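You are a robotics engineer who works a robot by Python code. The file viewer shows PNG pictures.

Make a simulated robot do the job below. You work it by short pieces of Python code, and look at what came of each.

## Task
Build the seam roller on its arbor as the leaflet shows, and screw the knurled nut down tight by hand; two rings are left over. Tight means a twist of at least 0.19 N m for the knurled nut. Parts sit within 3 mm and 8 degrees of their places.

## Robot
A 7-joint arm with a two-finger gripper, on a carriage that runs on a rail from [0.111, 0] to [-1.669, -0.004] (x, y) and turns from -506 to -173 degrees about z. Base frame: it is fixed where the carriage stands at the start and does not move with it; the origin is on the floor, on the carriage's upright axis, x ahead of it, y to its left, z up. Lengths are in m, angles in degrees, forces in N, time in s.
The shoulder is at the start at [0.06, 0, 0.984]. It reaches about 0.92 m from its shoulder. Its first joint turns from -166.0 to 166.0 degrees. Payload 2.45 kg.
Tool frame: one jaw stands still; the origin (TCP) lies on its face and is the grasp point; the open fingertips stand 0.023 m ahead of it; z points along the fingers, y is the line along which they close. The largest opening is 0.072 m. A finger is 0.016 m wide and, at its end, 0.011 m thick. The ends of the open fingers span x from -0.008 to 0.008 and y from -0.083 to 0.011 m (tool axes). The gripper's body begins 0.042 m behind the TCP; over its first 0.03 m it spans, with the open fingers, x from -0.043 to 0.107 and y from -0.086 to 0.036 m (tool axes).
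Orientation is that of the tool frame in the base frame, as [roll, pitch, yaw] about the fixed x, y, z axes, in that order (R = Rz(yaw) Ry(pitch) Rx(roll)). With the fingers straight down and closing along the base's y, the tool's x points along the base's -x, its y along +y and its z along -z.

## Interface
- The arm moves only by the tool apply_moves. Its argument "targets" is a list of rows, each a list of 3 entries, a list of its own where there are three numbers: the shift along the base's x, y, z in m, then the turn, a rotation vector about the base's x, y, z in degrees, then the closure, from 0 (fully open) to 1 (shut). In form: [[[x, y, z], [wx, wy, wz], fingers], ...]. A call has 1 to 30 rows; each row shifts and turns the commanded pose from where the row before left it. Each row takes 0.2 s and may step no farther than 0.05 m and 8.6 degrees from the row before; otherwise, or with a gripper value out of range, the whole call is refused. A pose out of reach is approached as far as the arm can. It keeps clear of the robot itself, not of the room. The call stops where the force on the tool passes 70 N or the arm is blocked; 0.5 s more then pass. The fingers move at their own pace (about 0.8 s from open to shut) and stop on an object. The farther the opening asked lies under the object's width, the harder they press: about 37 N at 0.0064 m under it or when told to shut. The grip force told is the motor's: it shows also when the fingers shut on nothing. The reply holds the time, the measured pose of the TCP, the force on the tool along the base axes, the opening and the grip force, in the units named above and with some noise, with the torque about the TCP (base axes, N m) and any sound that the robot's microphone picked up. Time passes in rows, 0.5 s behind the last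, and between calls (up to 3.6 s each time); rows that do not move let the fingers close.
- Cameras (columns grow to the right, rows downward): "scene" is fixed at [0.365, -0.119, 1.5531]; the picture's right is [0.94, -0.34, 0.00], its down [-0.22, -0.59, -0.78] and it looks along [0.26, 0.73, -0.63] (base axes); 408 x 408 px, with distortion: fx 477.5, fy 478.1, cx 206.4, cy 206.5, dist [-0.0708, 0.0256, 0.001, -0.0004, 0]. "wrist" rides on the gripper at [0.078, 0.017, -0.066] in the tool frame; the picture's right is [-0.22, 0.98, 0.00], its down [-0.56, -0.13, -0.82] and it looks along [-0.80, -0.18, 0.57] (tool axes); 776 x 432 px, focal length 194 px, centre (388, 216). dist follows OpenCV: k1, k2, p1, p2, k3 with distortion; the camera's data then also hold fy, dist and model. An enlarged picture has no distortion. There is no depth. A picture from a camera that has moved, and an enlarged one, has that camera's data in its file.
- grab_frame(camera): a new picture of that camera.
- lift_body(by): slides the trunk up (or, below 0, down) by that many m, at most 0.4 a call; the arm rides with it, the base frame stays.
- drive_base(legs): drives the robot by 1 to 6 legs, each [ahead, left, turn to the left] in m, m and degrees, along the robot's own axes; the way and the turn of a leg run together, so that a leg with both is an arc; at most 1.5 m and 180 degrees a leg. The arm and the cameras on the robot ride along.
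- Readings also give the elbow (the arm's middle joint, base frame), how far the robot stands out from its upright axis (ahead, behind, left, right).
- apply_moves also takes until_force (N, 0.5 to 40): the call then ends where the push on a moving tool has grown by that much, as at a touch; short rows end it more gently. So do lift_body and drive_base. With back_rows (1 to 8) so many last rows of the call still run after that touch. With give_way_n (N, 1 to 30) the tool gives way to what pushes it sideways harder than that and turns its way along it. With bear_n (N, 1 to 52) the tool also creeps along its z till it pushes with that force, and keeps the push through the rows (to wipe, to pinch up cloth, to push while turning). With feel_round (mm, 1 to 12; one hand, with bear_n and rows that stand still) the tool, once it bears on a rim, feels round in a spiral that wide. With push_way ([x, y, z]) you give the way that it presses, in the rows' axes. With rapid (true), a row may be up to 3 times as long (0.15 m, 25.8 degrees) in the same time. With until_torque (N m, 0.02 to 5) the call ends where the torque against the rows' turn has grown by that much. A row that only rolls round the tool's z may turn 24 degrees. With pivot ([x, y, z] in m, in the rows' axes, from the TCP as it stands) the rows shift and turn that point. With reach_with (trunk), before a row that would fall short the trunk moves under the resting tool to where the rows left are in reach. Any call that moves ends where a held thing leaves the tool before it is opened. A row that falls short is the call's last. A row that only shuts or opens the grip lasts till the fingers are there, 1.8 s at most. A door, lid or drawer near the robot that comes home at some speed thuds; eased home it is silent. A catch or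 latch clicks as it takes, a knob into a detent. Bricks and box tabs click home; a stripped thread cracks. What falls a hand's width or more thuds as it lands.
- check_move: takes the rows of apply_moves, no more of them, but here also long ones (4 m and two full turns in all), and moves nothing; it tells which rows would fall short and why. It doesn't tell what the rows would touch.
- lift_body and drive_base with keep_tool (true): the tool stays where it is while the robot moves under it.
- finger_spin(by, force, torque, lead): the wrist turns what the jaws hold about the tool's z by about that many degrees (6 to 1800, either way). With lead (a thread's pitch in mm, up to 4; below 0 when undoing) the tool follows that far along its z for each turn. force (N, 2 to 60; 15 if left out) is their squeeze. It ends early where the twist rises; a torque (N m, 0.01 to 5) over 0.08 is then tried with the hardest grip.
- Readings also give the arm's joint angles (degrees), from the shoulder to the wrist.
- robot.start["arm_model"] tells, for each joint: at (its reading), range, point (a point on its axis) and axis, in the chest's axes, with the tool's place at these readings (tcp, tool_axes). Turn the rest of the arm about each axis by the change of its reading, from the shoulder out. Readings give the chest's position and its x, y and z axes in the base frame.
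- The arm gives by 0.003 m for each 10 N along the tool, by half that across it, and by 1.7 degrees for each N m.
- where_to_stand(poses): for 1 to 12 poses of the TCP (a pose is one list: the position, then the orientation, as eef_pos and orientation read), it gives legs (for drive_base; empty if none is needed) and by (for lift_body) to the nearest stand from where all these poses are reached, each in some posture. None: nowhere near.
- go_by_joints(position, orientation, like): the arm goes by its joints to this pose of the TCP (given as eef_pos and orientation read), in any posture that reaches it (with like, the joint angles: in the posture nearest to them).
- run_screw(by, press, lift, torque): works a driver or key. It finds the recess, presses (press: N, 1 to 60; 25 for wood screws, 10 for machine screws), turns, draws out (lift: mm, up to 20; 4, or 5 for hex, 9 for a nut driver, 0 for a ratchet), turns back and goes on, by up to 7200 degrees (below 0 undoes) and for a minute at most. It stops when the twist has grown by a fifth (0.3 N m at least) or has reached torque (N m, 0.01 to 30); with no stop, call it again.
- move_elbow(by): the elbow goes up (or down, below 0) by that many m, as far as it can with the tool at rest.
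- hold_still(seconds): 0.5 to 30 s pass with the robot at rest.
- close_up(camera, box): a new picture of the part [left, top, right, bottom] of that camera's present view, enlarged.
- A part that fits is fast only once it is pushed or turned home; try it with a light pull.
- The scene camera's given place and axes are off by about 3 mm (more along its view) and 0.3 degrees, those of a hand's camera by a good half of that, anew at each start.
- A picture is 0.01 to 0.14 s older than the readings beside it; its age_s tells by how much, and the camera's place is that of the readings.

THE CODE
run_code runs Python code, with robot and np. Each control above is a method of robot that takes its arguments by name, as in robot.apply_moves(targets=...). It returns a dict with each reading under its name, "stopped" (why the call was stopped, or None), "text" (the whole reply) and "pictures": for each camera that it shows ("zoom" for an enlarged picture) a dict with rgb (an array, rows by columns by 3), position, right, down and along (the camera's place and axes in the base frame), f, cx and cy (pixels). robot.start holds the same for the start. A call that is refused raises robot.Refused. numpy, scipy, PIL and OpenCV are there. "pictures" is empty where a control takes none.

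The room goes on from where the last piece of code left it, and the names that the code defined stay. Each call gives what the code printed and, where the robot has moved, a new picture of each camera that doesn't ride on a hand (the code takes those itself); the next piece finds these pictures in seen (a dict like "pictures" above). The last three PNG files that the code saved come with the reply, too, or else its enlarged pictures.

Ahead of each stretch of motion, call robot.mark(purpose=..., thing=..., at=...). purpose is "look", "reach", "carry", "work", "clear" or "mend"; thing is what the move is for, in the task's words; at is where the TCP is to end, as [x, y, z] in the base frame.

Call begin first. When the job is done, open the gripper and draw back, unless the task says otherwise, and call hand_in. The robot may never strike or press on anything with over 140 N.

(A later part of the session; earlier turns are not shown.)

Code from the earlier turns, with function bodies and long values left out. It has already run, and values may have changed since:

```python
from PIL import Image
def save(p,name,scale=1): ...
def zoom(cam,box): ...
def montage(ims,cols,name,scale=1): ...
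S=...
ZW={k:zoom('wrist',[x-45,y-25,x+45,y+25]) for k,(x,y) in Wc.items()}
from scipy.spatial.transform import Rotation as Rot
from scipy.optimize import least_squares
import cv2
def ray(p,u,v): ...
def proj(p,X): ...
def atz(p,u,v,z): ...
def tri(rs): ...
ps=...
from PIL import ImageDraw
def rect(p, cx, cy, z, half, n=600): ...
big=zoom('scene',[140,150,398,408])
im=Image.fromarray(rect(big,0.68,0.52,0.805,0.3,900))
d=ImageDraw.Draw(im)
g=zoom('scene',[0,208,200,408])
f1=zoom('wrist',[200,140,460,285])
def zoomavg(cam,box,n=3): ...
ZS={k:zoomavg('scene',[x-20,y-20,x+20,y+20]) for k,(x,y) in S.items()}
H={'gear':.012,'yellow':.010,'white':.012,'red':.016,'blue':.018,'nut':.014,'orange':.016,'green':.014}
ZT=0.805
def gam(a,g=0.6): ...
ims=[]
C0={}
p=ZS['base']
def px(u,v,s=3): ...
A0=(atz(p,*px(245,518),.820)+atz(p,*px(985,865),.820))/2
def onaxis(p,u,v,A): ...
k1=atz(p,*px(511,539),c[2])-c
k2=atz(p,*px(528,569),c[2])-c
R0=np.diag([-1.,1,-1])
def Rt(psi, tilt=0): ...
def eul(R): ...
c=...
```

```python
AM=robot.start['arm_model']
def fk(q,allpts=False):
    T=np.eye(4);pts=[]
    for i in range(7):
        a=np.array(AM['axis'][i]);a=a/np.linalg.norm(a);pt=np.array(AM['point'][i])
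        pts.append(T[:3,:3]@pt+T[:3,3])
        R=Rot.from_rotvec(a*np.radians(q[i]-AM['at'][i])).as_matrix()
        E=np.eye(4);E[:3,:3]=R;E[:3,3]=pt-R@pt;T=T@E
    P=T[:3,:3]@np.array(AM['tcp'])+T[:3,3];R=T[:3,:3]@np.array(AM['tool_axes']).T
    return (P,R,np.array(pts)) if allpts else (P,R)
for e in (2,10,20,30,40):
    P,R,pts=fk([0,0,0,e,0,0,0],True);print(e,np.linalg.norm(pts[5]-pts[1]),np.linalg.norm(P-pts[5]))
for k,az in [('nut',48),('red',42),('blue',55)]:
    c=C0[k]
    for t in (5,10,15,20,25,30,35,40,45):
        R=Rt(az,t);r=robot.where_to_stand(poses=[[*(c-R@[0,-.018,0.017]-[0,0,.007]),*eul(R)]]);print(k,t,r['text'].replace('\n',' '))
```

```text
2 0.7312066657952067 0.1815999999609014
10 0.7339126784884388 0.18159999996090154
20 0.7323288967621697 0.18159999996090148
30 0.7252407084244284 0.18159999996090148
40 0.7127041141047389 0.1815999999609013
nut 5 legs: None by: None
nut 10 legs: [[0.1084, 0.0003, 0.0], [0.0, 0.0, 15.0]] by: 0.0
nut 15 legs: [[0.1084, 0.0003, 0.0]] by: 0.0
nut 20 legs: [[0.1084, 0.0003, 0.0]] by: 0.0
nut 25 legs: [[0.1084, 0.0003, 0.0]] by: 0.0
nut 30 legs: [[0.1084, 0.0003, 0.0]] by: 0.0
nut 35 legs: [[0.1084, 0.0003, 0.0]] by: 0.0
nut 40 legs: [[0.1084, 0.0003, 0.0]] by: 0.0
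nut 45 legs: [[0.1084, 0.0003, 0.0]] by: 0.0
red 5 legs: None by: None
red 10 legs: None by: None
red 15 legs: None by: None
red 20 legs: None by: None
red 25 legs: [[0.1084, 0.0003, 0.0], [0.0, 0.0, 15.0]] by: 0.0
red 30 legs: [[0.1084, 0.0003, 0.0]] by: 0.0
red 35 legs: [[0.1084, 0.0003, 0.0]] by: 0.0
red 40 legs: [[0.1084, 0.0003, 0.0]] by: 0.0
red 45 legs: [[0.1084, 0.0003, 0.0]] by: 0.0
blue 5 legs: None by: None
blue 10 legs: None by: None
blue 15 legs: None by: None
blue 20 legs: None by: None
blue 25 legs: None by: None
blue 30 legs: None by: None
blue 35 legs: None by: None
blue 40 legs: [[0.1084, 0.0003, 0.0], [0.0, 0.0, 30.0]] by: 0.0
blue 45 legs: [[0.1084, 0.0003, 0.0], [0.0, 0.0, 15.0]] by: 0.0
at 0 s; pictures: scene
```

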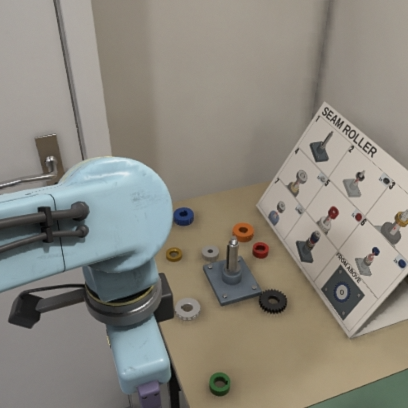

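```python
P0=np.array(robot.start['eef_pos'])
for D in (0.68,0.69,0.70,0.71,0.72,0.725,0.73,0.74,0.76):
    tgt=np.array([0.06+D*np.cos(.4),D*np.sin(.4),0.983-.1816])
    r=robot.check_move(targets=[[list(tgt-P0),[0,0,0],0]]);print(D,r['text'].replace('\n',' | '))
for k,az,t,h in [('nut',48,10,15),('nut',48,15,0),('nut',48,5,45),('red',42,25,15),('red',42,30,0),('red',42,20,45),('blue',55,40,30),('blue',55,45,15),('blue',55,35,55)]:
    R=Rt(az,t);P=C0[k]-R@[0,-.018,0.017]-[0,0,.007];W=P-R[:,2]*.1816
    sh=np.array([.1095+.06*np.cos(np.radians(h)),.06*np.sin(np.radians(h)),.983]);print(k,t,h,np.linalg.norm(W-sh))
```

```text
0.68 every row is in reach
0.69 every row is in reach
0.7 every row is in reach
0.71 every row is in reach
0.72 every row is in reach
0.725 every row is in reach
0.73 every row is in reach
0.74 would fall short: row 1 (row 1: the arm is stretched; short by 0.007 m and 0.0 degrees; no clear posture reaches the last pose from here; it does with the tool turned by [21.0, -21.0, 0.0] degrees about the base axes; with reach_with the robot looks for a place from which the rows are in reach)
0.76 would fall short: row 1 (row 1: the arm is stretched; short by 0.034 m and 0.0 degrees; no clear posture reaches the last pose from here; it does with the tool turned by [21.0, -21.0, 0.0] degrees about the base axes; with reach_with the robot looks for a place from which the rows are in reach)
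nut 10 15 0.6952113799001159
nut 15 0 0.6893934932422024
nut 5 45 0.7012271002674135
red 25 15 0.6954309006283338
red 30 0 0.6896410913378316
red 20 45 0.7042426385795411
blue 40 30 0.6928105828579558
blue 45 15 0.6897663173029697
blue 35 55 0.6996719466821006
at 0 s; pictures: scene
```

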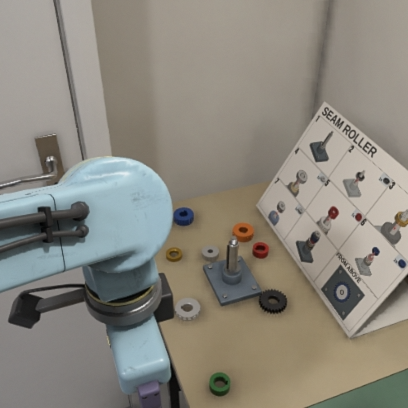

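```python
for i in range(4):
    r=robot.grab_frame(camera='wrist');w=r['pictures']['wrist'];print(list(r.keys()),w['position'],w['along'],w['right'])
print(r['text'])
im=gam(rect(ZS['gear'],*C0['gear'],0.04,1000),.5);Image.fromarray(im).save('a.png')
th=np.radians(np.arange(0,360,.25));c=C0['gear']+[0,0.0006,0]
uv=proj(ZS['gear'],c+np.stack([.0285*np.cos(th),.0285*np.sin(th),0*th],-1)).astype(np.float32)
v=cv2.remap(ZS['gear']['rgb'].mean(2).astype(np.float32),uv[None,:,0],uv[None,:,1],cv2.INTER_LINEAR)[0]
s=(abs(v-48)<8)*1.
F=np.fft.rfft(s);n=np.argmax(abs(F[15:]))+15;print(n,-np.degrees(np.angle(F[n]))/n)
```

```text
['stopped', 'text', 'taken', 'pictures'] [0.3167 0.1972 1.1978] [ 0.8007 -0.1771 -0.5723] [0.2167 0.9763 0.0011]
['stopped', 'text', 'taken', 'pictures'] [0.3167 0.1972 1.1978] [ 0.8007 -0.1771 -0.5723] [0.2167 0.9763 0.0011]
['stopped', 'text', 'taken', 'pictures'] [0.3167 0.1972 1.1978] [ 0.8007 -0.1771 -0.5723] [0.2167 0.9763 0.0011]
['stopped', 'text', 'taken', 'pictures'] [0.3167 0.1972 1.1978] [ 0.8007 -0.1771 -0.5723] [0.2167 0.9763 0.0011]
taken
17 -6.418398678599967
at 0 s; pictures: a.png
```

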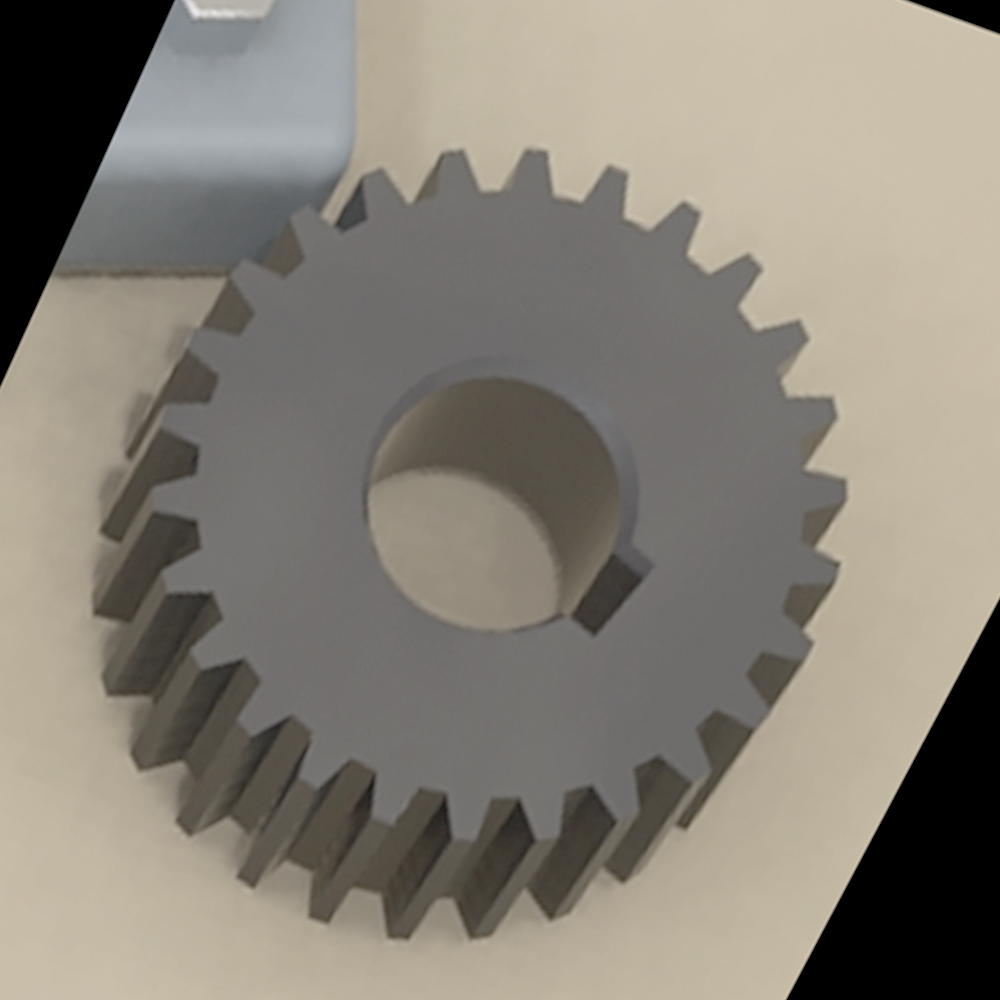

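```python
robot.mark(purpose='reach',thing='black gear ring',at=[0.67,0.408,0.90])
r=robot.drive_base(legs=[[0.1084,0,0]]);print(r['text'])
r=robot.drive_base(legs=[[0,0,48]],keep_tool=True);print(r['text'])
last=r
w=robot.grab_frame(camera='wrist')['pictures']['wrist'];save(w,'c.png');print({k:v for k,v in w.items() if k!='rgb'})
```

```text
time_s: 1.4
eef_pos: [0.5046, 0.1807, 1.1308]
orientation: [-180.0, 0.0, 180.0]
force: [0.8, -0.2, 0.6]
moment: [0.0, 0.01, 0.0]
opening: 0.0722
finger_force: 0.1
joint angles: [-6.2, 3.8, 23.4, 106.3, -25.5, 83.2, 6.1]
elbow: [0.2265, 0.0213, 1.3846]
trunk travel left (down, up): [-0.467, 0.123]
robot x, y, heading: [0.1063, -0.0019, -0.1]
stands out: [0.444, 1.987, 0.267, 0.218]
chest position: [0.1081, 0.0, 0.9849]
chest axes: [[1.0, 0.0, -0.0002], [0.0, 1.0, 0.0], [0.0002, 0.0, 1.0]]
time_s: 8.5
eef_pos: [0.5041, 0.1808, 1.1309]
orientation: [179.8, 0.2, -180.0]
force: [-0.4, -0.1, -0.6]
moment: [-0.01, -0.01, 0.01]
opening: 0.0722
finger_force: 0.0
joint angles: [22.5, 3.4, -5.0, 106.5, -23.3, 82.8, -3.5]
elbow: [0.2043, 0.0681, 1.3882]
trunk travel left (down, up): [-0.467, 0.123]
robot x, y, heading: [0.1113, 0.0023, 48.1]
stands out: [0.462, 1.423, 1.556, 0.242]
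chest position: [0.1079, -0.0001, 0.9849]
chest axes: [[0.6688, 0.7435, 0.0], [-0.7435, 0.6688, 0.0], [0.0, 0.0, 1.0]]
{'position': array([0.4267, 0.1976, 1.1975]), 'right': array([0.2151, 0.9766, 0.0047]), 'down': array([ 0.5571, -0.1266,  0.8207]), 'along': array([ 0.8021, -0.174 , -0.5713]), 'f': 193.5, 'cx': 388.0, 'cy': 216.0, 'age_s': 0.079}
at 9 s; pictures: scene, c.png
```

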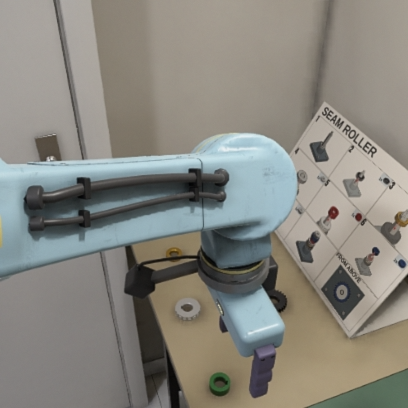

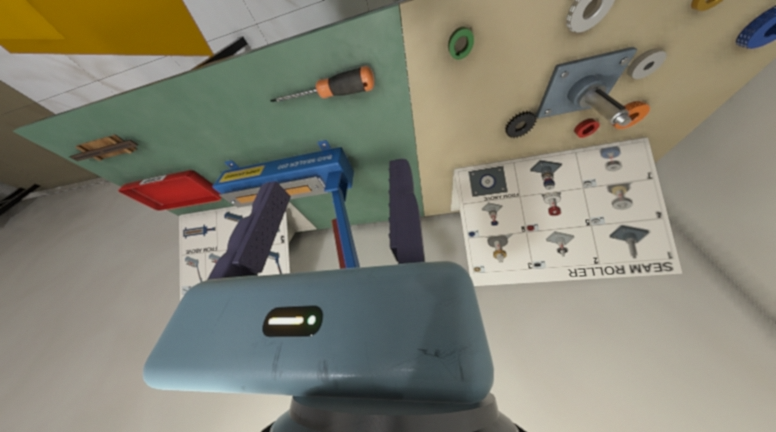

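```python
from scipy.ndimage import gaussian_filter1d
def sample(p,X):
    uv=proj(p,X).astype(np.float32)
    h,w=p['rgb'].shape[:2]
    ok=(uv[...,0]>1)&(uv[...,0]<w-2)&(uv[...,1]>1)&(uv[...,1]<h-2)
    return cv2.remap(np.sqrt(p['rgb'].astype(np.float32)),uv[...,0]-PXO,uv[...,1]-PXO,cv2.INTER_LINEAR),ok
PXO=0.5
rng=np.random.default_rng(0)
def fitcirc(p,c,R,win=0.003,rtol=0.06,arc=None,tol=0.00015):
    c=np.array(c,float);th=np.radians(np.arange(0,360,2.)) if arc is None else np.radians(np.arange(arc[0],arc[1],1.5))
    U=np.stack([np.cos(th),np.sin(th),0*th],-1)
    # coarse search
    n=int((R*(1+rtol)+win+.001)*2/0.0001);half=n*0.0001/2
    g=(np.arange(n)-(n-1)/2)*0.0001;X,Y=np.meshgrid(c[0]+g,c[1]+g)
    I,ok=sample(p,np.stack([X,Y,np.full_like(X,c[2])],-1));I=cv2.GaussianBlur(I,(0,0),2)
    gx=cv2.Sobel(I,cv2.CV_32F,1,0);gy=cv2.Sobel(I,cv2.CV_32F,0,1)
    ok=cv2.erode(ok.astype(np.uint8),np.ones((15,15)))
    Jxx=(gx*gx).sum(2);Jyy=(gy*gy).sum(2);Jxy=(gx*gy).sum(2);m=Jxx+Jyy+0.5
    A=(Jxx-Jyy)/m*ok;B=2*Jxy/m*ok
    best=(-1e9,)
    for Rr in np.arange(R*(1-rtol),R*(1+rtol),0.0002):
        hw=int(R*(1+rtol)/0.0001)+5;Ka=np.zeros((2*hw+1,2*hw+1),np.float32);Kb=Ka.copy()
        ix=np.round(hw+Rr/1e-4*np.cos(th)).astype(int);iy=np.round(hw+Rr/1e-4*np.sin(th)).astype(int)
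        np.add.at(Ka,(iy,ix),np.cos(2*th));np.add.at(Kb,(iy,ix),np.sin(2*th))
        Sx=cv2.matchTemplate(A.astype(np.float32),Ka,cv2.TM_CCORR)+cv2.matchTemplate(B.astype(np.float32),Kb,cv2.TM_CCORR)
        j,i=np.unravel_index(Sx.argmax(),Sx.shape)
        if Sx[j,i]>best[0]: best=(Sx[j,i],g[i+hw],g[j+hw],Rr)
    c[:2]+=best[1:3];R=best[3]
    for w in (0.0006,0.0004):
        s=np.arange(-w-.0003,w+.00031,0.00003)
        I,ok=sample(p,c+U[:,None,:]*(R+s)[None,:,None])
        G=np.linalg.norm(gaussian_filter1d(gaussian_filter1d(I,1,axis=0),3,axis=1,order=1),axis=2)[:,10:-10];ss=s[10:-10]
        j=G.argmax(1);good=ok.all(1)&(j>0)&(j<len(ss)-1)&(G.max(1)>0.008)
        E=(c+U*(R+ss[j])[:,None])[good]
        if len(E)<10: return c,R,0
        f=least_squares(lambda x:(np.hypot(E[:,0]-x[0],E[:,1]-x[1])-x[2])*1e3,[c[0],c[1],R],loss='cauchy',f_scale=.07,x_scale=1e-3)
        c[:2]=f.x[:2];R=f.x[2]
    return c,R,(abs(f.fun)<tol*1e3).sum()/len(th)
def overlay(p,c,R,label='',n=300,half=None):
    half=half or R*1.35
    q=dict(p);q['cx']=p['cx']-PXO;q['cy']=p['cy']-PXO
    im=Image.fromarray(gam(rect(q,*c,half,n),.6));d=ImageDraw.Draw(im)
    for t in np.radians(np.arange(0,360,10)):
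        x=(n-1)/2+R/half*n/2*np.cos(t);y=(n-1)/2-R/half*n/2*np.sin(t);d.ellipse([x-.7,y-.7,x+.7,y+.7],fill=(0,255,0))
    d.text((3,3),label,fill=(255,255,255));return np.array(im)
FE={'gear':[[.6983,.4123,.816],.011],'yellow':[[.5524,.605,.815],.0178],'white':[[.5334,.4515,.817],.0245],'red':[[.7345,.5495,.821],.0178],'blue':[[.6107,.7155,.823],.0245],'nut':[[.6278,.5796,.819],.0062],
'orange':[list(atz(ZS['orange'],*ps['orange'],.821)),.0245],'green':[list(atz(ZS['green'],*ps['green'],.819)),.0178],'top':[[.6438,.4947,.9285],.005]}
FE={k:[np.array(v[0]),v[1]] for k,v in FE.items()}
VIEWS={}
def measure(name,pics,kind,win=0.003,reading=None):
    ob={};ims=[]
    for k,p in pics.items():
        if k not in FE: continue
        c,R,q=fitcirc(p,*FE[k],win=win)
        ob[k]=(c,R,q);ims.append(overlay(p,c,R,'%s %s %.2f'%(name,k,q)));print(name,k,c,round(R*1e3,2),round(q,2))
    VIEWS[name]=dict(kind=kind,pos=np.array(p['position']),Rc=np.array([p['right'],p['down'],p['along']]).T,ob=ob,pics=pics,reading=reading)
    return ims
def shoot(keys=None,margin=0.008):
    w=robot.grab_frame(camera='wrist')['pictures']['wrist'];out={}
    for k in keys or FE:
        c,R=FE[k]
        if (c-w['position'])@w['along']<0.03: continue
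        th=np.linspace(0,6.28,24);uv=proj(w,c+(R+margin)*np.stack([np.cos(th),np.sin(th),0*th],-1));m=proj(w,c)
        if not(5<m[0]<771 and 5<m[1]<427): continue
        lo=np.clip(uv.min(0),0,[776,432]);hi=np.clip(uv.max(0),0,[776,432])
        out[k]=zoomavg('wrist',[float(lo[0]),float(lo[1]),float(hi[0]),float(hi[1])],2)
    return w,out
ims=measure('scene',ZS,'scene')
ims+=measure('w0',ZW,'wrist',0.010,robot.start)
w,pics=shoot(margin=.014);ims+=measure('w1',pics,'wrist',0.010,last)
montage(ims,6,'a.png')
HS1=zoom('scene',[110,220,298,408]);save(HS1,'b.png',2)
```

```text
scene gear [0.6983 0.412  0.816 ] 10.11 0.97
scene yellow [0.5524 0.605  0.815 ] 17.79 0.96
scene white [0.5334 0.4512 0.817 ] 23.82 0.97
scene red [0.7349 0.5494 0.821 ] 17.8 0.98
scene blue [0.6104 0.7155 0.823 ] 23.74 0.91
scene nut [0.6279 0.5795 0.819 ] 6.21 1.0
scene orange [0.7223 0.6175 0.821 ] 23.78 0.93
scene green [0.5341 0.28   0.819 ] 17.92 0.97
scene top [0.6438 0.4944 0.9285] 4.98 0.94
w0 gear [0.7026 0.4216 0.816 ] 10.04 0.69
w0 yellow [0.5561 0.6137 0.815 ] 17.83 0.96
w0 white [0.5374 0.4596 0.817 ] 23.83 0.97
w0 red [0.7391 0.5597 0.821 ] 17.84 0.63
w0 blue [0.6141 0.7253 0.823 ] 23.81 0.96
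w0 nut [0.6319 0.5889 0.819 ] 6.16 1.0
w0 orange [0.7278 0.6282 0.821 ] 23.96 0.93
w0 green [0.539 0.288 0.819] 17.9 0.96
w0 top [0.6487 0.5035 0.9285] 4.98 0.83
w1 gear [0.7053 0.4215 0.816 ] 10.13 0.89
w1 red [0.7416 0.5593 0.821 ] 17.78 1.0
w1 nut [0.6346 0.5885 0.819 ] 6.23 1.0
w1 orange [0.7297 0.6276 0.821 ] 23.91 0.86
w1 green [0.5415 0.2882 0.819 ] 17.87 0.98
w1 top [0.6506 0.5032 0.9285] 5.0 0.93
at 9 s; pictures: a.png, b.png
```

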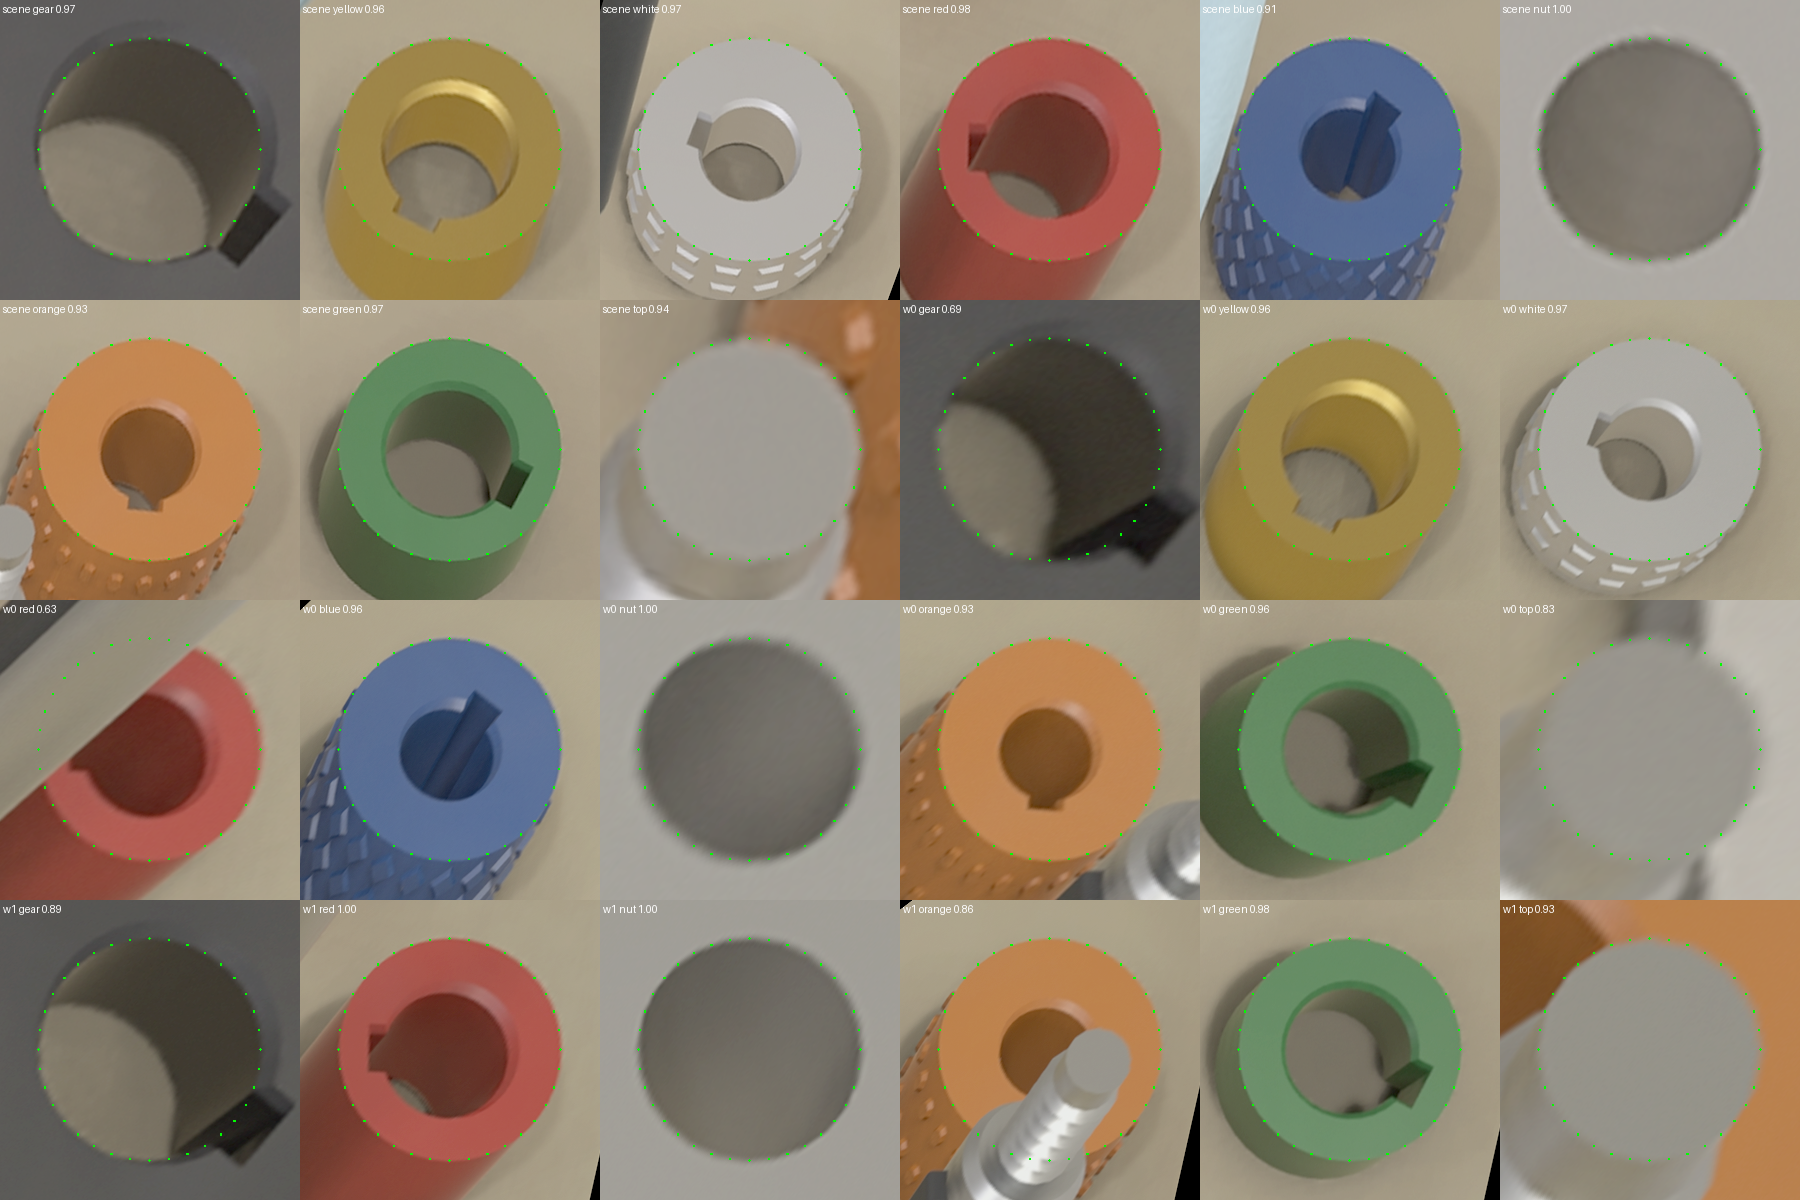

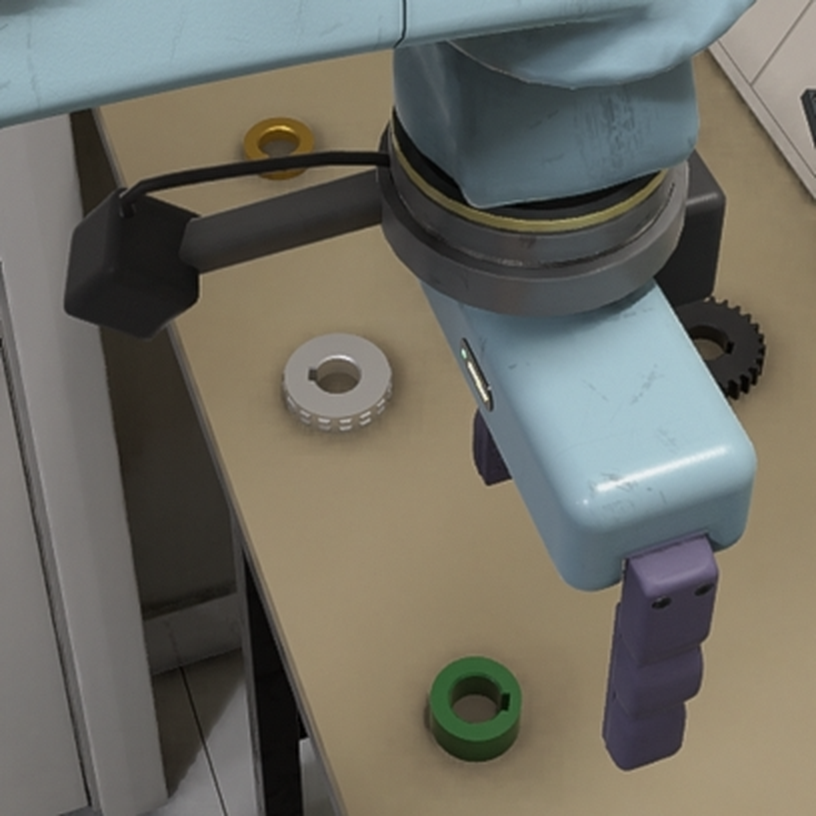

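```python
CP=np.array([0.5045,0.1805,1.131]);CR=Rt(0);CG=0.
def clo(op): return float(np.clip(1-op/0.0722,0,1))
def plan(way,vmax=0.035,wmax=8.0,g=None,blend=0.0,P=None,R=None):
    # way: list of (P,R); smooth rows through them
    P=CP if P is None else P;R=CR if R is None else R
    Ps=[P];Rs=[Rot.from_matrix(R)]
    for Q,Rq in way:
        Q=np.array(Q,float);Rq=Rot.from_matrix(Rq);Pa,Ra=Ps[-1],Rs[-1];w=(Rq*Ra.inv()).as_rotvec()
        n=max(1,int(np.ceil(40*max(np.linalg.norm(Q-Pa)/vmax,np.degrees(np.linalg.norm(w))/wmax))))
        for i in range(1,n+1): Ps.append(Pa+(Q-Pa)*i/n);Rs.append(Rot.from_rotvec(w*i/n)*Ra)
    Ps=np.array(Ps);L=(len(Ps)-1)/40
    if blend:
        k=int(blend*40*4)+1;pad=np.vstack([2*Ps[0]-Ps[k:0:-1],Ps,2*Ps[-1]-Ps[-2:-k-2:-1]]);k=(len(pad)-len(Ps))//2
        Ps=gaussian_filter1d(pad,blend*40,axis=0)[k:-k]
    n=1
    while True:
        v=np.minimum(1,np.minimum(np.arange(n)+.7,n-np.arange(n)-.3)/2.2)
        if v.sum()>=L: break
        n+=1
    s=np.r_[0,np.cumsum(v)]/v.sum()*(len(Ps)-1);idx=np.round(s).astype(int)
    g=CG if g is None else g
    return [[[float(x) for x in Ps[b]-Ps[a]],[float(x) for x in np.degrees((Rs[b]*Rs[a].inv()).as_rotvec())],g] for a,b in zip(idx[:-1],idx[1:])]
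def brief(r):
    print({k:r[k] for k in('time_s','stopped','eef_pos','orientation','force','moment','opening','finger_force','joint angles') if k in r})
    known=('time_s','eef_pos','orientation','force','moment','opening','finger_force','joint angles','elbow','trunk','robot x','stands out','chest')
    for l in r['text'].split('\n'):
        if not l.startswith(known): print('  !!',l)
    print('  cmd',CP,eul(CR),'diff mm',(np.array(r['eef_pos'])-CP)*1e3,'chest',r.get('chest position'))
LOG=[]
def run(rows,**kw):
    global CP,CR,CG,last
    for i in range(0,len(rows),30):
        r=robot.apply_moves(targets=rows[i:i+30],**kw)
        for d,w,g in rows[i:i+30]:
            CP=CP+d;CR=Rot.from_rotvec(w,degrees=True).as_matrix()@CR;CG=g
        last=r;LOG.append((CP.copy(),CR.copy(),r['eef_pos'],r['orientation'],r['stopped']))
        if r['stopped']: break
    brief(r);return r
def tcp_for(c,R,rad,zf=0.0,xf=0.0): return np.array(c)-R@np.array([xf,-rad,zf])
Rg=Rt(97.4);tgt=tcp_for([.702,.418,.868],Rg,.033)
rows=plan([(tgt,Rg)]);print(len(rows),robot.check_move(targets=rows)['text'])
robot.mark(purpose='reach',thing='black gear ring',at=list(tgt))
run(rows)
w,pics=shoot(margin=.014);save(w,'c.png');ims=measure('w2',pics,'wrist',0.012,last);VIEWS['w2']['cmd']=(CP.copy(),CR.copy());montage(ims,6,'a.png')
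```

```text
14 every row is in reach
{'time_s': 11.8, 'stopped': None, 'eef_pos': [0.6663, 0.4152, 0.867], 'orientation': [179.9, 0.1, -82.3], 'force': [0.4, -1.1, -1.0], 'moment': [0.01, 0.02, 0.0], 'opening': 0.0722, 'finger_force': 0.2, 'joint angles': [19.7, 53.6, 13.8, 71.1, -31.2, 66.6, -72.0]}
  !! joints allow a turn about the tool's z of: [340.0, -110.0]
  cmd [0.6693 0.4137 0.868 ] [180.    0.  -82.6] diff mm [-2.9749  1.4503 -1.    ] chest [0.1078, -0.0002, 0.9849]
w2 gear [0.7034 0.421  0.816 ] 10.81 0.76
w2 yellow [0.5603 0.6079 0.815 ] 17.41 0.87
w2 white [0.5424 0.4573 0.817 ] 23.22 0.98
w2 red [0.7384 0.5542 0.821 ] 17.36 0.94
w2 blue [0.5982 0.7284 0.823 ] 23.22 0.15
w2 nut [0.6221 0.5806 0.819 ] 6.31 0.28
w2 orange [0.7265 0.6237 0.821 ] 23.59 0.77
w2 top [0.6561 0.5048 0.9285] 4.7 0.21
at 12 s; pictures: scene, c.png, a.png
```

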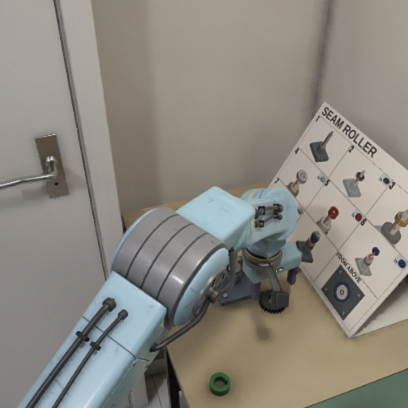

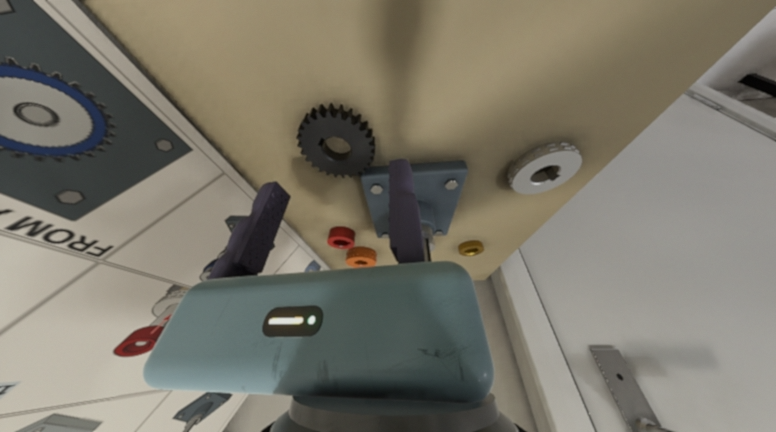

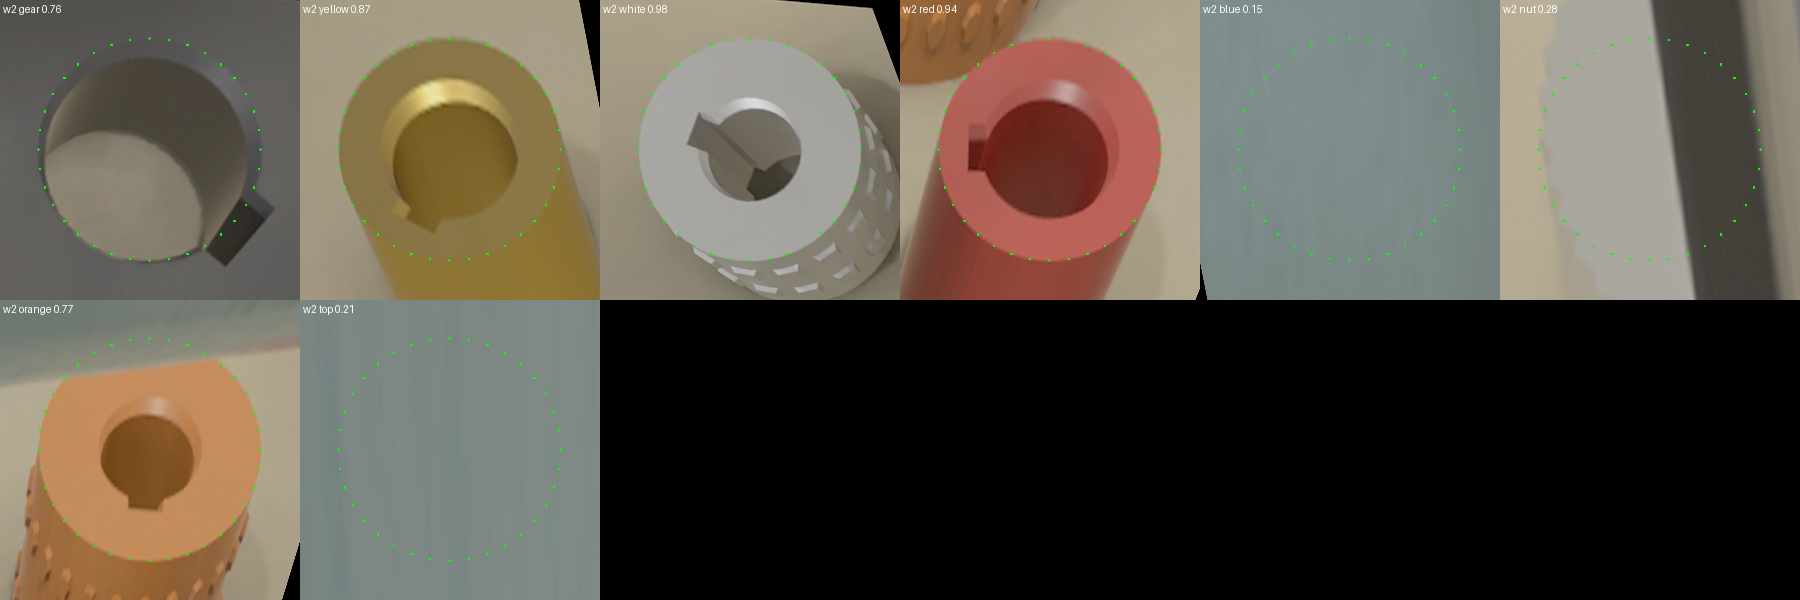

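```python
def seg(a,b,n,m=0.15):
    a=np.array(a,float);b=np.array(b,float);t=np.linspace(m,1-m,n)[:,None];d=(b-a)/np.linalg.norm(b-a)
    return a+(b-a)*t,np.tile([d[1],-d[0]],(n,1))
def circ(R,n,a0=0,a1=360):
    t=np.radians(np.linspace(a0,a1,n,endpoint=False));U=np.c_[np.cos(t),np.sin(t)];return R*U,U
def cat(*s): return np.vstack([a for a,b in s]),np.vstack([b for a,b in s])
def rot2(a): a=np.radians(a);return np.array([[np.cos(a),-np.sin(a)],[np.sin(a),np.cos(a)]])
def fitshape(p,c,ang,shape,wins=(.001,.0005,.0003),sc=1.0,fixs=False,fixa=False):
    x=np.array([c[0]*1e3,c[1]*1e3,ang,sc]);P,N=shape
    for w in wins:
        s=np.arange(-w-.0003,w+.00031,0.00003);M=rot2(x[2])
        Q=x[:2]/1e3+x[3]*P@M.T;Nn=N@M.T;X=Q[:,None,:]+Nn[:,None,:]*s[None,:,None]
        T=np.c_[-Nn[:,1],Nn[:,0]][:,None,:];I=0
        for o in(-.00015,0,.00015):
            J,ok=sample(p,np.concatenate([X+o*T,np.full(X.shape[:2]+(1,),c[2])],-1));I=I+J/3
        G=np.linalg.norm(gaussian_filter1d(I,3,axis=1,order=1),axis=2)[:,10:-10];ss=s[10:-10]
        j=G.argmax(1);good=ok.all(1)&(j>0)&(j<len(ss)-1)&(G.max(1)>0.006)
        E=(Q+Nn*ss[j][:,None])[good]*1e3
        if good.sum()<8: return np.array(c),ang,sc,0,None
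        def res(y):
            M=rot2(y[2]);return np.r_[((E-y[:2]-y[3]*1e3*P[good]@M.T)*(N[good]@M.T)).sum(1)]
        free=[0,1]+([] if fixa else [2])+([] if fixs else [3])
        def rf(u): y=x.copy();y[free]=u;return res(y)
        f=least_squares(rf,x[free],loss='cauchy',f_scale=max(.07,w*250));x[free]=f.x
    e=np.full(len(P),np.nan);e[good]=f.fun
    return np.array([x[0]/1e3,x[1]/1e3,c[2]]),x[2],x[3],(abs(f.fun)<.15).sum()/len(P),e
def overshape(p,c,ang,sc,shape,label='',n=400,half=None):
    Q=sc*shape[0]@rot2(ang).T;half=half or abs(Q).max()*1.25
    q=dict(p);q['cx']=p['cx']-PXO;q['cy']=p['cy']-PXO
    im=Image.fromarray(gam(rect(q,*c,half,n),.55));d=ImageDraw.Draw(im)
    for a,b in Q:
        x=(n-1)/2+a/half*n/2;y=(n-1)/2-b/half*n/2;d.point([round(x),round(y)],fill=(0,255,0))
    d.text((3,3),label,fill=(255,255,255));return np.array(im)
def hexs(R):
    V=[R*rot2(60*i)[:,0] for i in range(7)];return cat(*[seg(V[i],V[i+1],8) for i in range(6)])
HEX=hexs(0.0052)
def fithex(p,c,ang=None,win=.002):
    c0,R,q=fitcirc(p,c,0.0047,win=win,rtol=.05)
    res=[fitshape(p,c0,a,HEX) for a in ([0,15,30,45] if ang is None else [ang])]
    return max(res,key=lambda r:r[3])
BO={};ims=[]
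for k,c in dict(b0=[0.6116,0.5369,0.82],b1=[0.6114,0.4528,0.82],b2=[0.6755,0.4526,0.82]).items():
    c,a,s,q,e=fithex(ZS['base'],c);print(k,c,a,s,q);BO[k]=a;FE[k]=[c,.0052];VIEWS['scene']['ob'][k]=(c,.0052*s,q);ims.append(overshape(ZS['base'],c,a,s,HEX))
FE['gear'][1]=.0102
V=VIEWS['w2'];V['ob']['gear']=fitcirc(V['pics']['gear'],[.7034,.4205,.816],.0099,rtol=.03);print(V['ob']['gear'])
w,pp=shoot(['b1','b2'],.014)
for k,p in pp.items():
    c,a,s,q,e=fithex(p,FE[k][0]+[.006,.008,0],BO[k],.004);print(k,c,a,s,q);V['ob'][k]=(c,.0052*s,q);ims.append(overshape(p,c,a,s,HEX))
montage(ims,5,'a.png')
# nominal hand-eye from readings
for n in('w0','w1','w2'):
    V=VIEWS[n];Rr=Rot.from_euler('xyz',V['reading']['orientation'],degrees=True).as_matrix()
    print(Rr.T@(V['pos']-V['reading']['eef_pos']),Rot.from_matrix(Rr.T@V['Rc']).as_rotvec(degrees=True))
```

```text
b0 [0.6115 0.536  0.82  ] -0.22617317015894506 1.0412123359777217 0.8125
b1 [0.6116 0.4526 0.82  ] 2.1558159242892336 1.042914035327954 0.6875
b2 [0.6753 0.4523 0.82  ] -0.03163118403966223 1.0380255126876579 0.7916666666666666
(array([0.703, 0.42 , 0.816]), np.float64(0.009860227215155375), np.float64(0.9555555555555556))
b1 [0.6167 0.4599 0.82  ] 0.479844417905815 1.0291261236997313 0.8333333333333334
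b2 [0.68   0.4599 0.82  ] 0.5061473583059638 1.0312793377282548 0.9791666666666666
[ 0.0798  0.0164 -0.0662] [-39.2208 -48.7766  93.6265]
[ 0.0772  0.017  -0.0668] [-39.1653 -48.6845  93.5547]
[ 0.0764  0.017  -0.0666] [-39.1156 -48.8949  93.5623]
at 12 s; pictures: a.png
```

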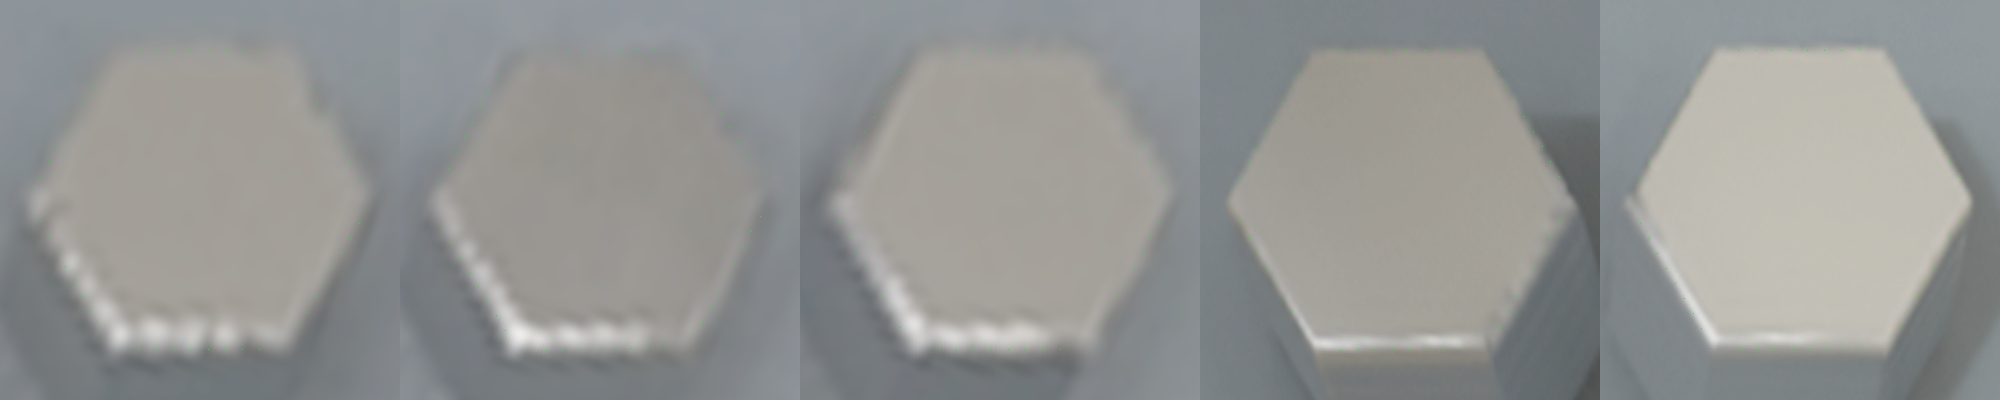

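```python
HT0=np.array([0.078,0.017,-0.066]);HR0=Rot.from_rotvec([-39.17,-48.78,93.58],degrees=True).as_matrix()
RK={'yellow':.018,'red':.018,'green':.018,'white':.024,'blue':.024,'orange':.024}
def orth(M): return Rot.from_matrix(M).as_matrix()
def rv(M): return Rot.from_matrix(M).as_rotvec(degrees=True)
def rm(v): return Rot.from_rotvec(v,degrees=True).as_matrix()
EXTRA=[]
def BA(verbose=True):
    global HT,HR
    ks=list(FE);vs=list(VIEWS)
    def unpack(x):
        ht=HT0+x[:3]/1e3;hr=rm(x[3:6])@HR0;F={k:(FE[k][0]+x[6+4*i:9+4*i]/1e3,FE[k][1]+x[9+4*i]/1e3) for i,k in enumerate(ks)}
        o=6+4*len(ks);Cm={n:(VIEWS[n]['pos']+x[o+6*i:o+6*i+3]/1e3,rm(x[o+6*i+3:o+6*i+6])@VIEWS[n]['Rc'],x[o+6*i:o+6*i+6]) for i,n in enumerate(vs)}
        return ht,hr,F,Cm
    def res(x,rep=False):
        ht,hr,F,Cm=unpack(x);r=[x[:3]/1.7,x[3:6]/.2]
        for k in RK: r.append([(F[k][1]-RK[k])/.00005])
        for n in vs:
            V=VIEWS[n];pos,Rc,d=Cm[n]
            if V['kind']=='scene': r+=[d[:3]/4,d[3:]/.3]
            else:
                Rtool=Rc@hr.T;P=pos-Rtool@ht;V['tool']=(P,Rtool)
                Rn=V['Rc']@HR0.T;r+=[(P-(V['pos']-Rn@HT0))/.001,rv(Rtool@Rn.T)/.08]
                if V['reading']: r.append((P-V['reading']['eef_pos'])/.001)
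            V['cam']=(pos,Rc)
            for k,(c,R,q) in V['ob'].items():
                if q<.5 or k not in F: continue
                a=V['Rc'].T@(c-V['pos']);b=Rc.T@(F[k][0]-pos);la,lb=np.linalg.norm(a),np.linalg.norm(b)
                e=(a/la*lb-b)*1e3;s=(R*lb/la-F[k][1])*1e3
                r+=[e/.07,[s/(.04 if k in RK else .06)]]
                if rep and (np.linalg.norm(e)>.2 or abs(s)>.12): print('  res',n,k,e,s)
        r+=[[(F['b0'][0][2]-F['b1'][0][2])/.00005,(F['b2'][0][2]-F['b1'][0][2])/.00005],((F['b0'][0]+F['b2'][0])/2-F['top'][0])[:2]/.0002]
        for f in EXTRA: r.append(f(ht,hr,F))
        return np.concatenate(r)
    f=least_squares(res,np.zeros(6+4*len(ks)+6*len(vs)),loss='soft_l1',f_scale=2,max_nfev=30)
    res(f.x,True);HT,HR,F,Cm=unpack(f.x)
    for k in ks: FE[k]=[F[k][0],F[k][1]]
    sd=np.sqrt(np.diag(np.linalg.inv(f.jac.T@f.jac)))
    print('cost',f.cost,len(f.fun),'handeye',f.x[:6],'sd',sd[:6])
    if verbose:
        for i,k in enumerate(ks): print(k,FE[k][0],round(FE[k][1]*1e3,2),sd[6+4*i:9+4*i])
    for n in vs:
        V=VIEWS[n];print(n,Cm[n][2].round(2),*( [V['tool'][0],'-cmd',((V['tool'][0]-V['cmd'][0])*1e3).round(2),rv(V['tool'][1]@V['cmd'][1].T).round(2)] if 'cmd' in V else []))
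BA()
tp=dict(position=HT,right=HR[:,0],down=HR[:,1],along=HR[:,2],f=f1['f'],cx=f1['cx'],cy=f1['cy'])
print(2*proj(tp,np.array([[.008,0,.023],[-.008,0,.023],[.008,-.0722,.023],[-.008,-.0722,.023]])))
P,R=VIEWS['w2']['tool'];print('gear in tool',R.T@(FE['gear'][0]-P))
```

```text
cost 130.72663607996583 185 handeye [ 1.5157 -0.5064 -0.8975  0.2259  0.2385  0.0815] sd [1.3903 1.3371 1.6549 0.1015 0.0938 0.1625]
gear [0.6996 0.4148 0.8145] 10.09 [1.8683 1.8794 1.9643]
yellow [0.5535 0.6061 0.814 ] 17.78 [1.9323 1.9712 1.9782]
white [0.5348 0.4532 0.8158] 23.83 [1.7214 1.7628 1.9303]
red [0.7355 0.5517 0.8195] 17.76 [2.0463 2.061  2.0027]
blue [0.6107 0.7157 0.8223] 23.68 [2.1699 2.252  2.0653]
nut [0.6284 0.5804 0.8185] 6.17 [1.9677 2.0108 1.9955]
orange [0.7219 0.6173 0.8216] 23.7 [2.1181 2.1396 2.0236]
green [0.5356 0.2817 0.8194] 17.87 [1.6296 1.6679 1.9473]
top [0.6439 0.4947 0.929 ] 4.95 [1.8447 1.8637 1.8431]
b0 [0.6119 0.5361 0.8207] 5.38 [1.8838 1.9112 1.9483]
b1 [0.6121 0.4533 0.8207] 5.39 [1.7887 1.7959 1.9475]
b2 [0.6756 0.4532 0.8207] 5.38 [1.8607 1.8604 1.9482]
scene [ 2.44  4.91 -1.91 -0.14 -0.04  0.11]
w0 [-1.24 -3.37  1.04 -0.3   0.28 -0.18]
w1 [-3.89 -4.14  1.23 -0.31  0.31 -0.09]
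w2 [-3.7  -7.03  1.54 -0.1   0.26  0.09] [0.661  0.4114 0.8684] -cmd [-8.29 -2.39  0.43] [0.24 0.54 0.43]
[[1120.3317  129.6273]
 [1152.6972  246.0674]
 [ 469.3196  244.4188]
 [ 559.0348  339.1692]]
gear in tool [ 0.0022 -0.0392  0.0536]
at 12 s; pictures: none, as the robot has not moved
```

```python
_ls=least_squares
class _F: pass
def gn(res,x0,it=8):
    x=x0.copy()
    for i in range(it):
        r=res(x)
        if i in(0,2,5): J=np.array([(res(x+1e-3*e)-r)/1e-3 for e in np.eye(len(x))]).T
        w=np.ones(len(r)) if i<2 else 1/np.sqrt(np.maximum(1,abs(r)/2.5))
        x-=np.linalg.lstsq(J*w[:,None],r*w,rcond=None)[0]
    f=_F();f.x=x;f.fun=res(x);f.jac=J*w[:,None];f.cost=.5*(f.fun**2).sum();return f
def least_squares(fun,x0,**kw):
    return gn(fun,x0) if kw.get('max_nfev')==30 else _ls(fun,x0,**kw)
BA()
tp=dict(position=HT,right=HR[:,0],down=HR[:,1],along=HR[:,2],f=f1['f'],cx=f1['cx'],cy=f1['cy'])
print(2*proj(tp,np.array([[.008,0,.023],[-.008,0,.023],[.008,-.0722,.023],[-.008,-.0722,.023]])))
P,R=VIEWS['w2']['tool'];print('gear in tool',R.T@(FE['gear'][0]-P))
FZ=[zoomavg('wrist',b,4) for b in([340,150,460,216],[215,175,335,241])]
montage([gam(z['rgb'],.5) for z in FZ],1,'a.png',2)
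```

```text
cost 14.129519592346789 185 handeye [ 0.7555 -1.4927 -0.1878  0.0329  0.0521  0.0598] sd [0.7351 0.632  1.5699 0.0624 0.0642 0.1459]
gear [0.7065 0.4217 0.8115] 10.2 [0.6802 0.8922 1.6843]
yellow [0.5589 0.6157 0.8107] 17.98 [0.8741 0.73   1.7043]
white [0.5399 0.4605 0.8125] 24.04 [0.6517 0.6477 1.6725]
red [0.7433 0.5608 0.8166] 17.99 [0.8292 0.9898 1.7024]
blue [0.6174 0.728  0.8187] 23.99 [1.1164 0.9468 1.7567]
nut [0.6351 0.5903 0.8149] 6.25 [0.8545 0.8463 1.7102]
orange [0.7297 0.6275 0.8187] 24.0 [0.9338 0.9909 1.7164]
green [0.5405 0.2868 0.8162] 18.01 [0.6547 0.6581 1.6801]
top [0.6499 0.5023 0.9271] 5.01 [0.7179 0.784  1.6529]
b0 [0.6178 0.5442 0.8182] 5.44 [0.77   0.7716 1.6813]
b1 [0.618  0.4602 0.8182] 5.44 [0.6669 0.7361 1.6805]
b2 [0.6822 0.4603 0.8181] 5.43 [0.6902 0.8325 1.681 ]
scene [ 2.51  2.57 -0.97  0.15 -0.28  0.09]
w0 [ 0.52 -1.07 -0.13 -0.05  0.08 -0.09]
w1 [-1.69 -1.8   0.   -0.02  0.04 -0.06]
w2 [ 1.76 -1.31 -0.1  -0.04 -0.03 -0.04] [0.6664 0.4161 0.8674] -cmd [-2.91  2.33 -0.59] [0.14 0.03 0.27]
[[1124.6051  123.4289]
 [1156.7982  241.3707]
 [ 465.5373  241.4922]
 [ 556.6293  337.1839]]
gear in tool [-0.0001 -0.0406  0.0559]
at 12 s; pictures: a.png
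```

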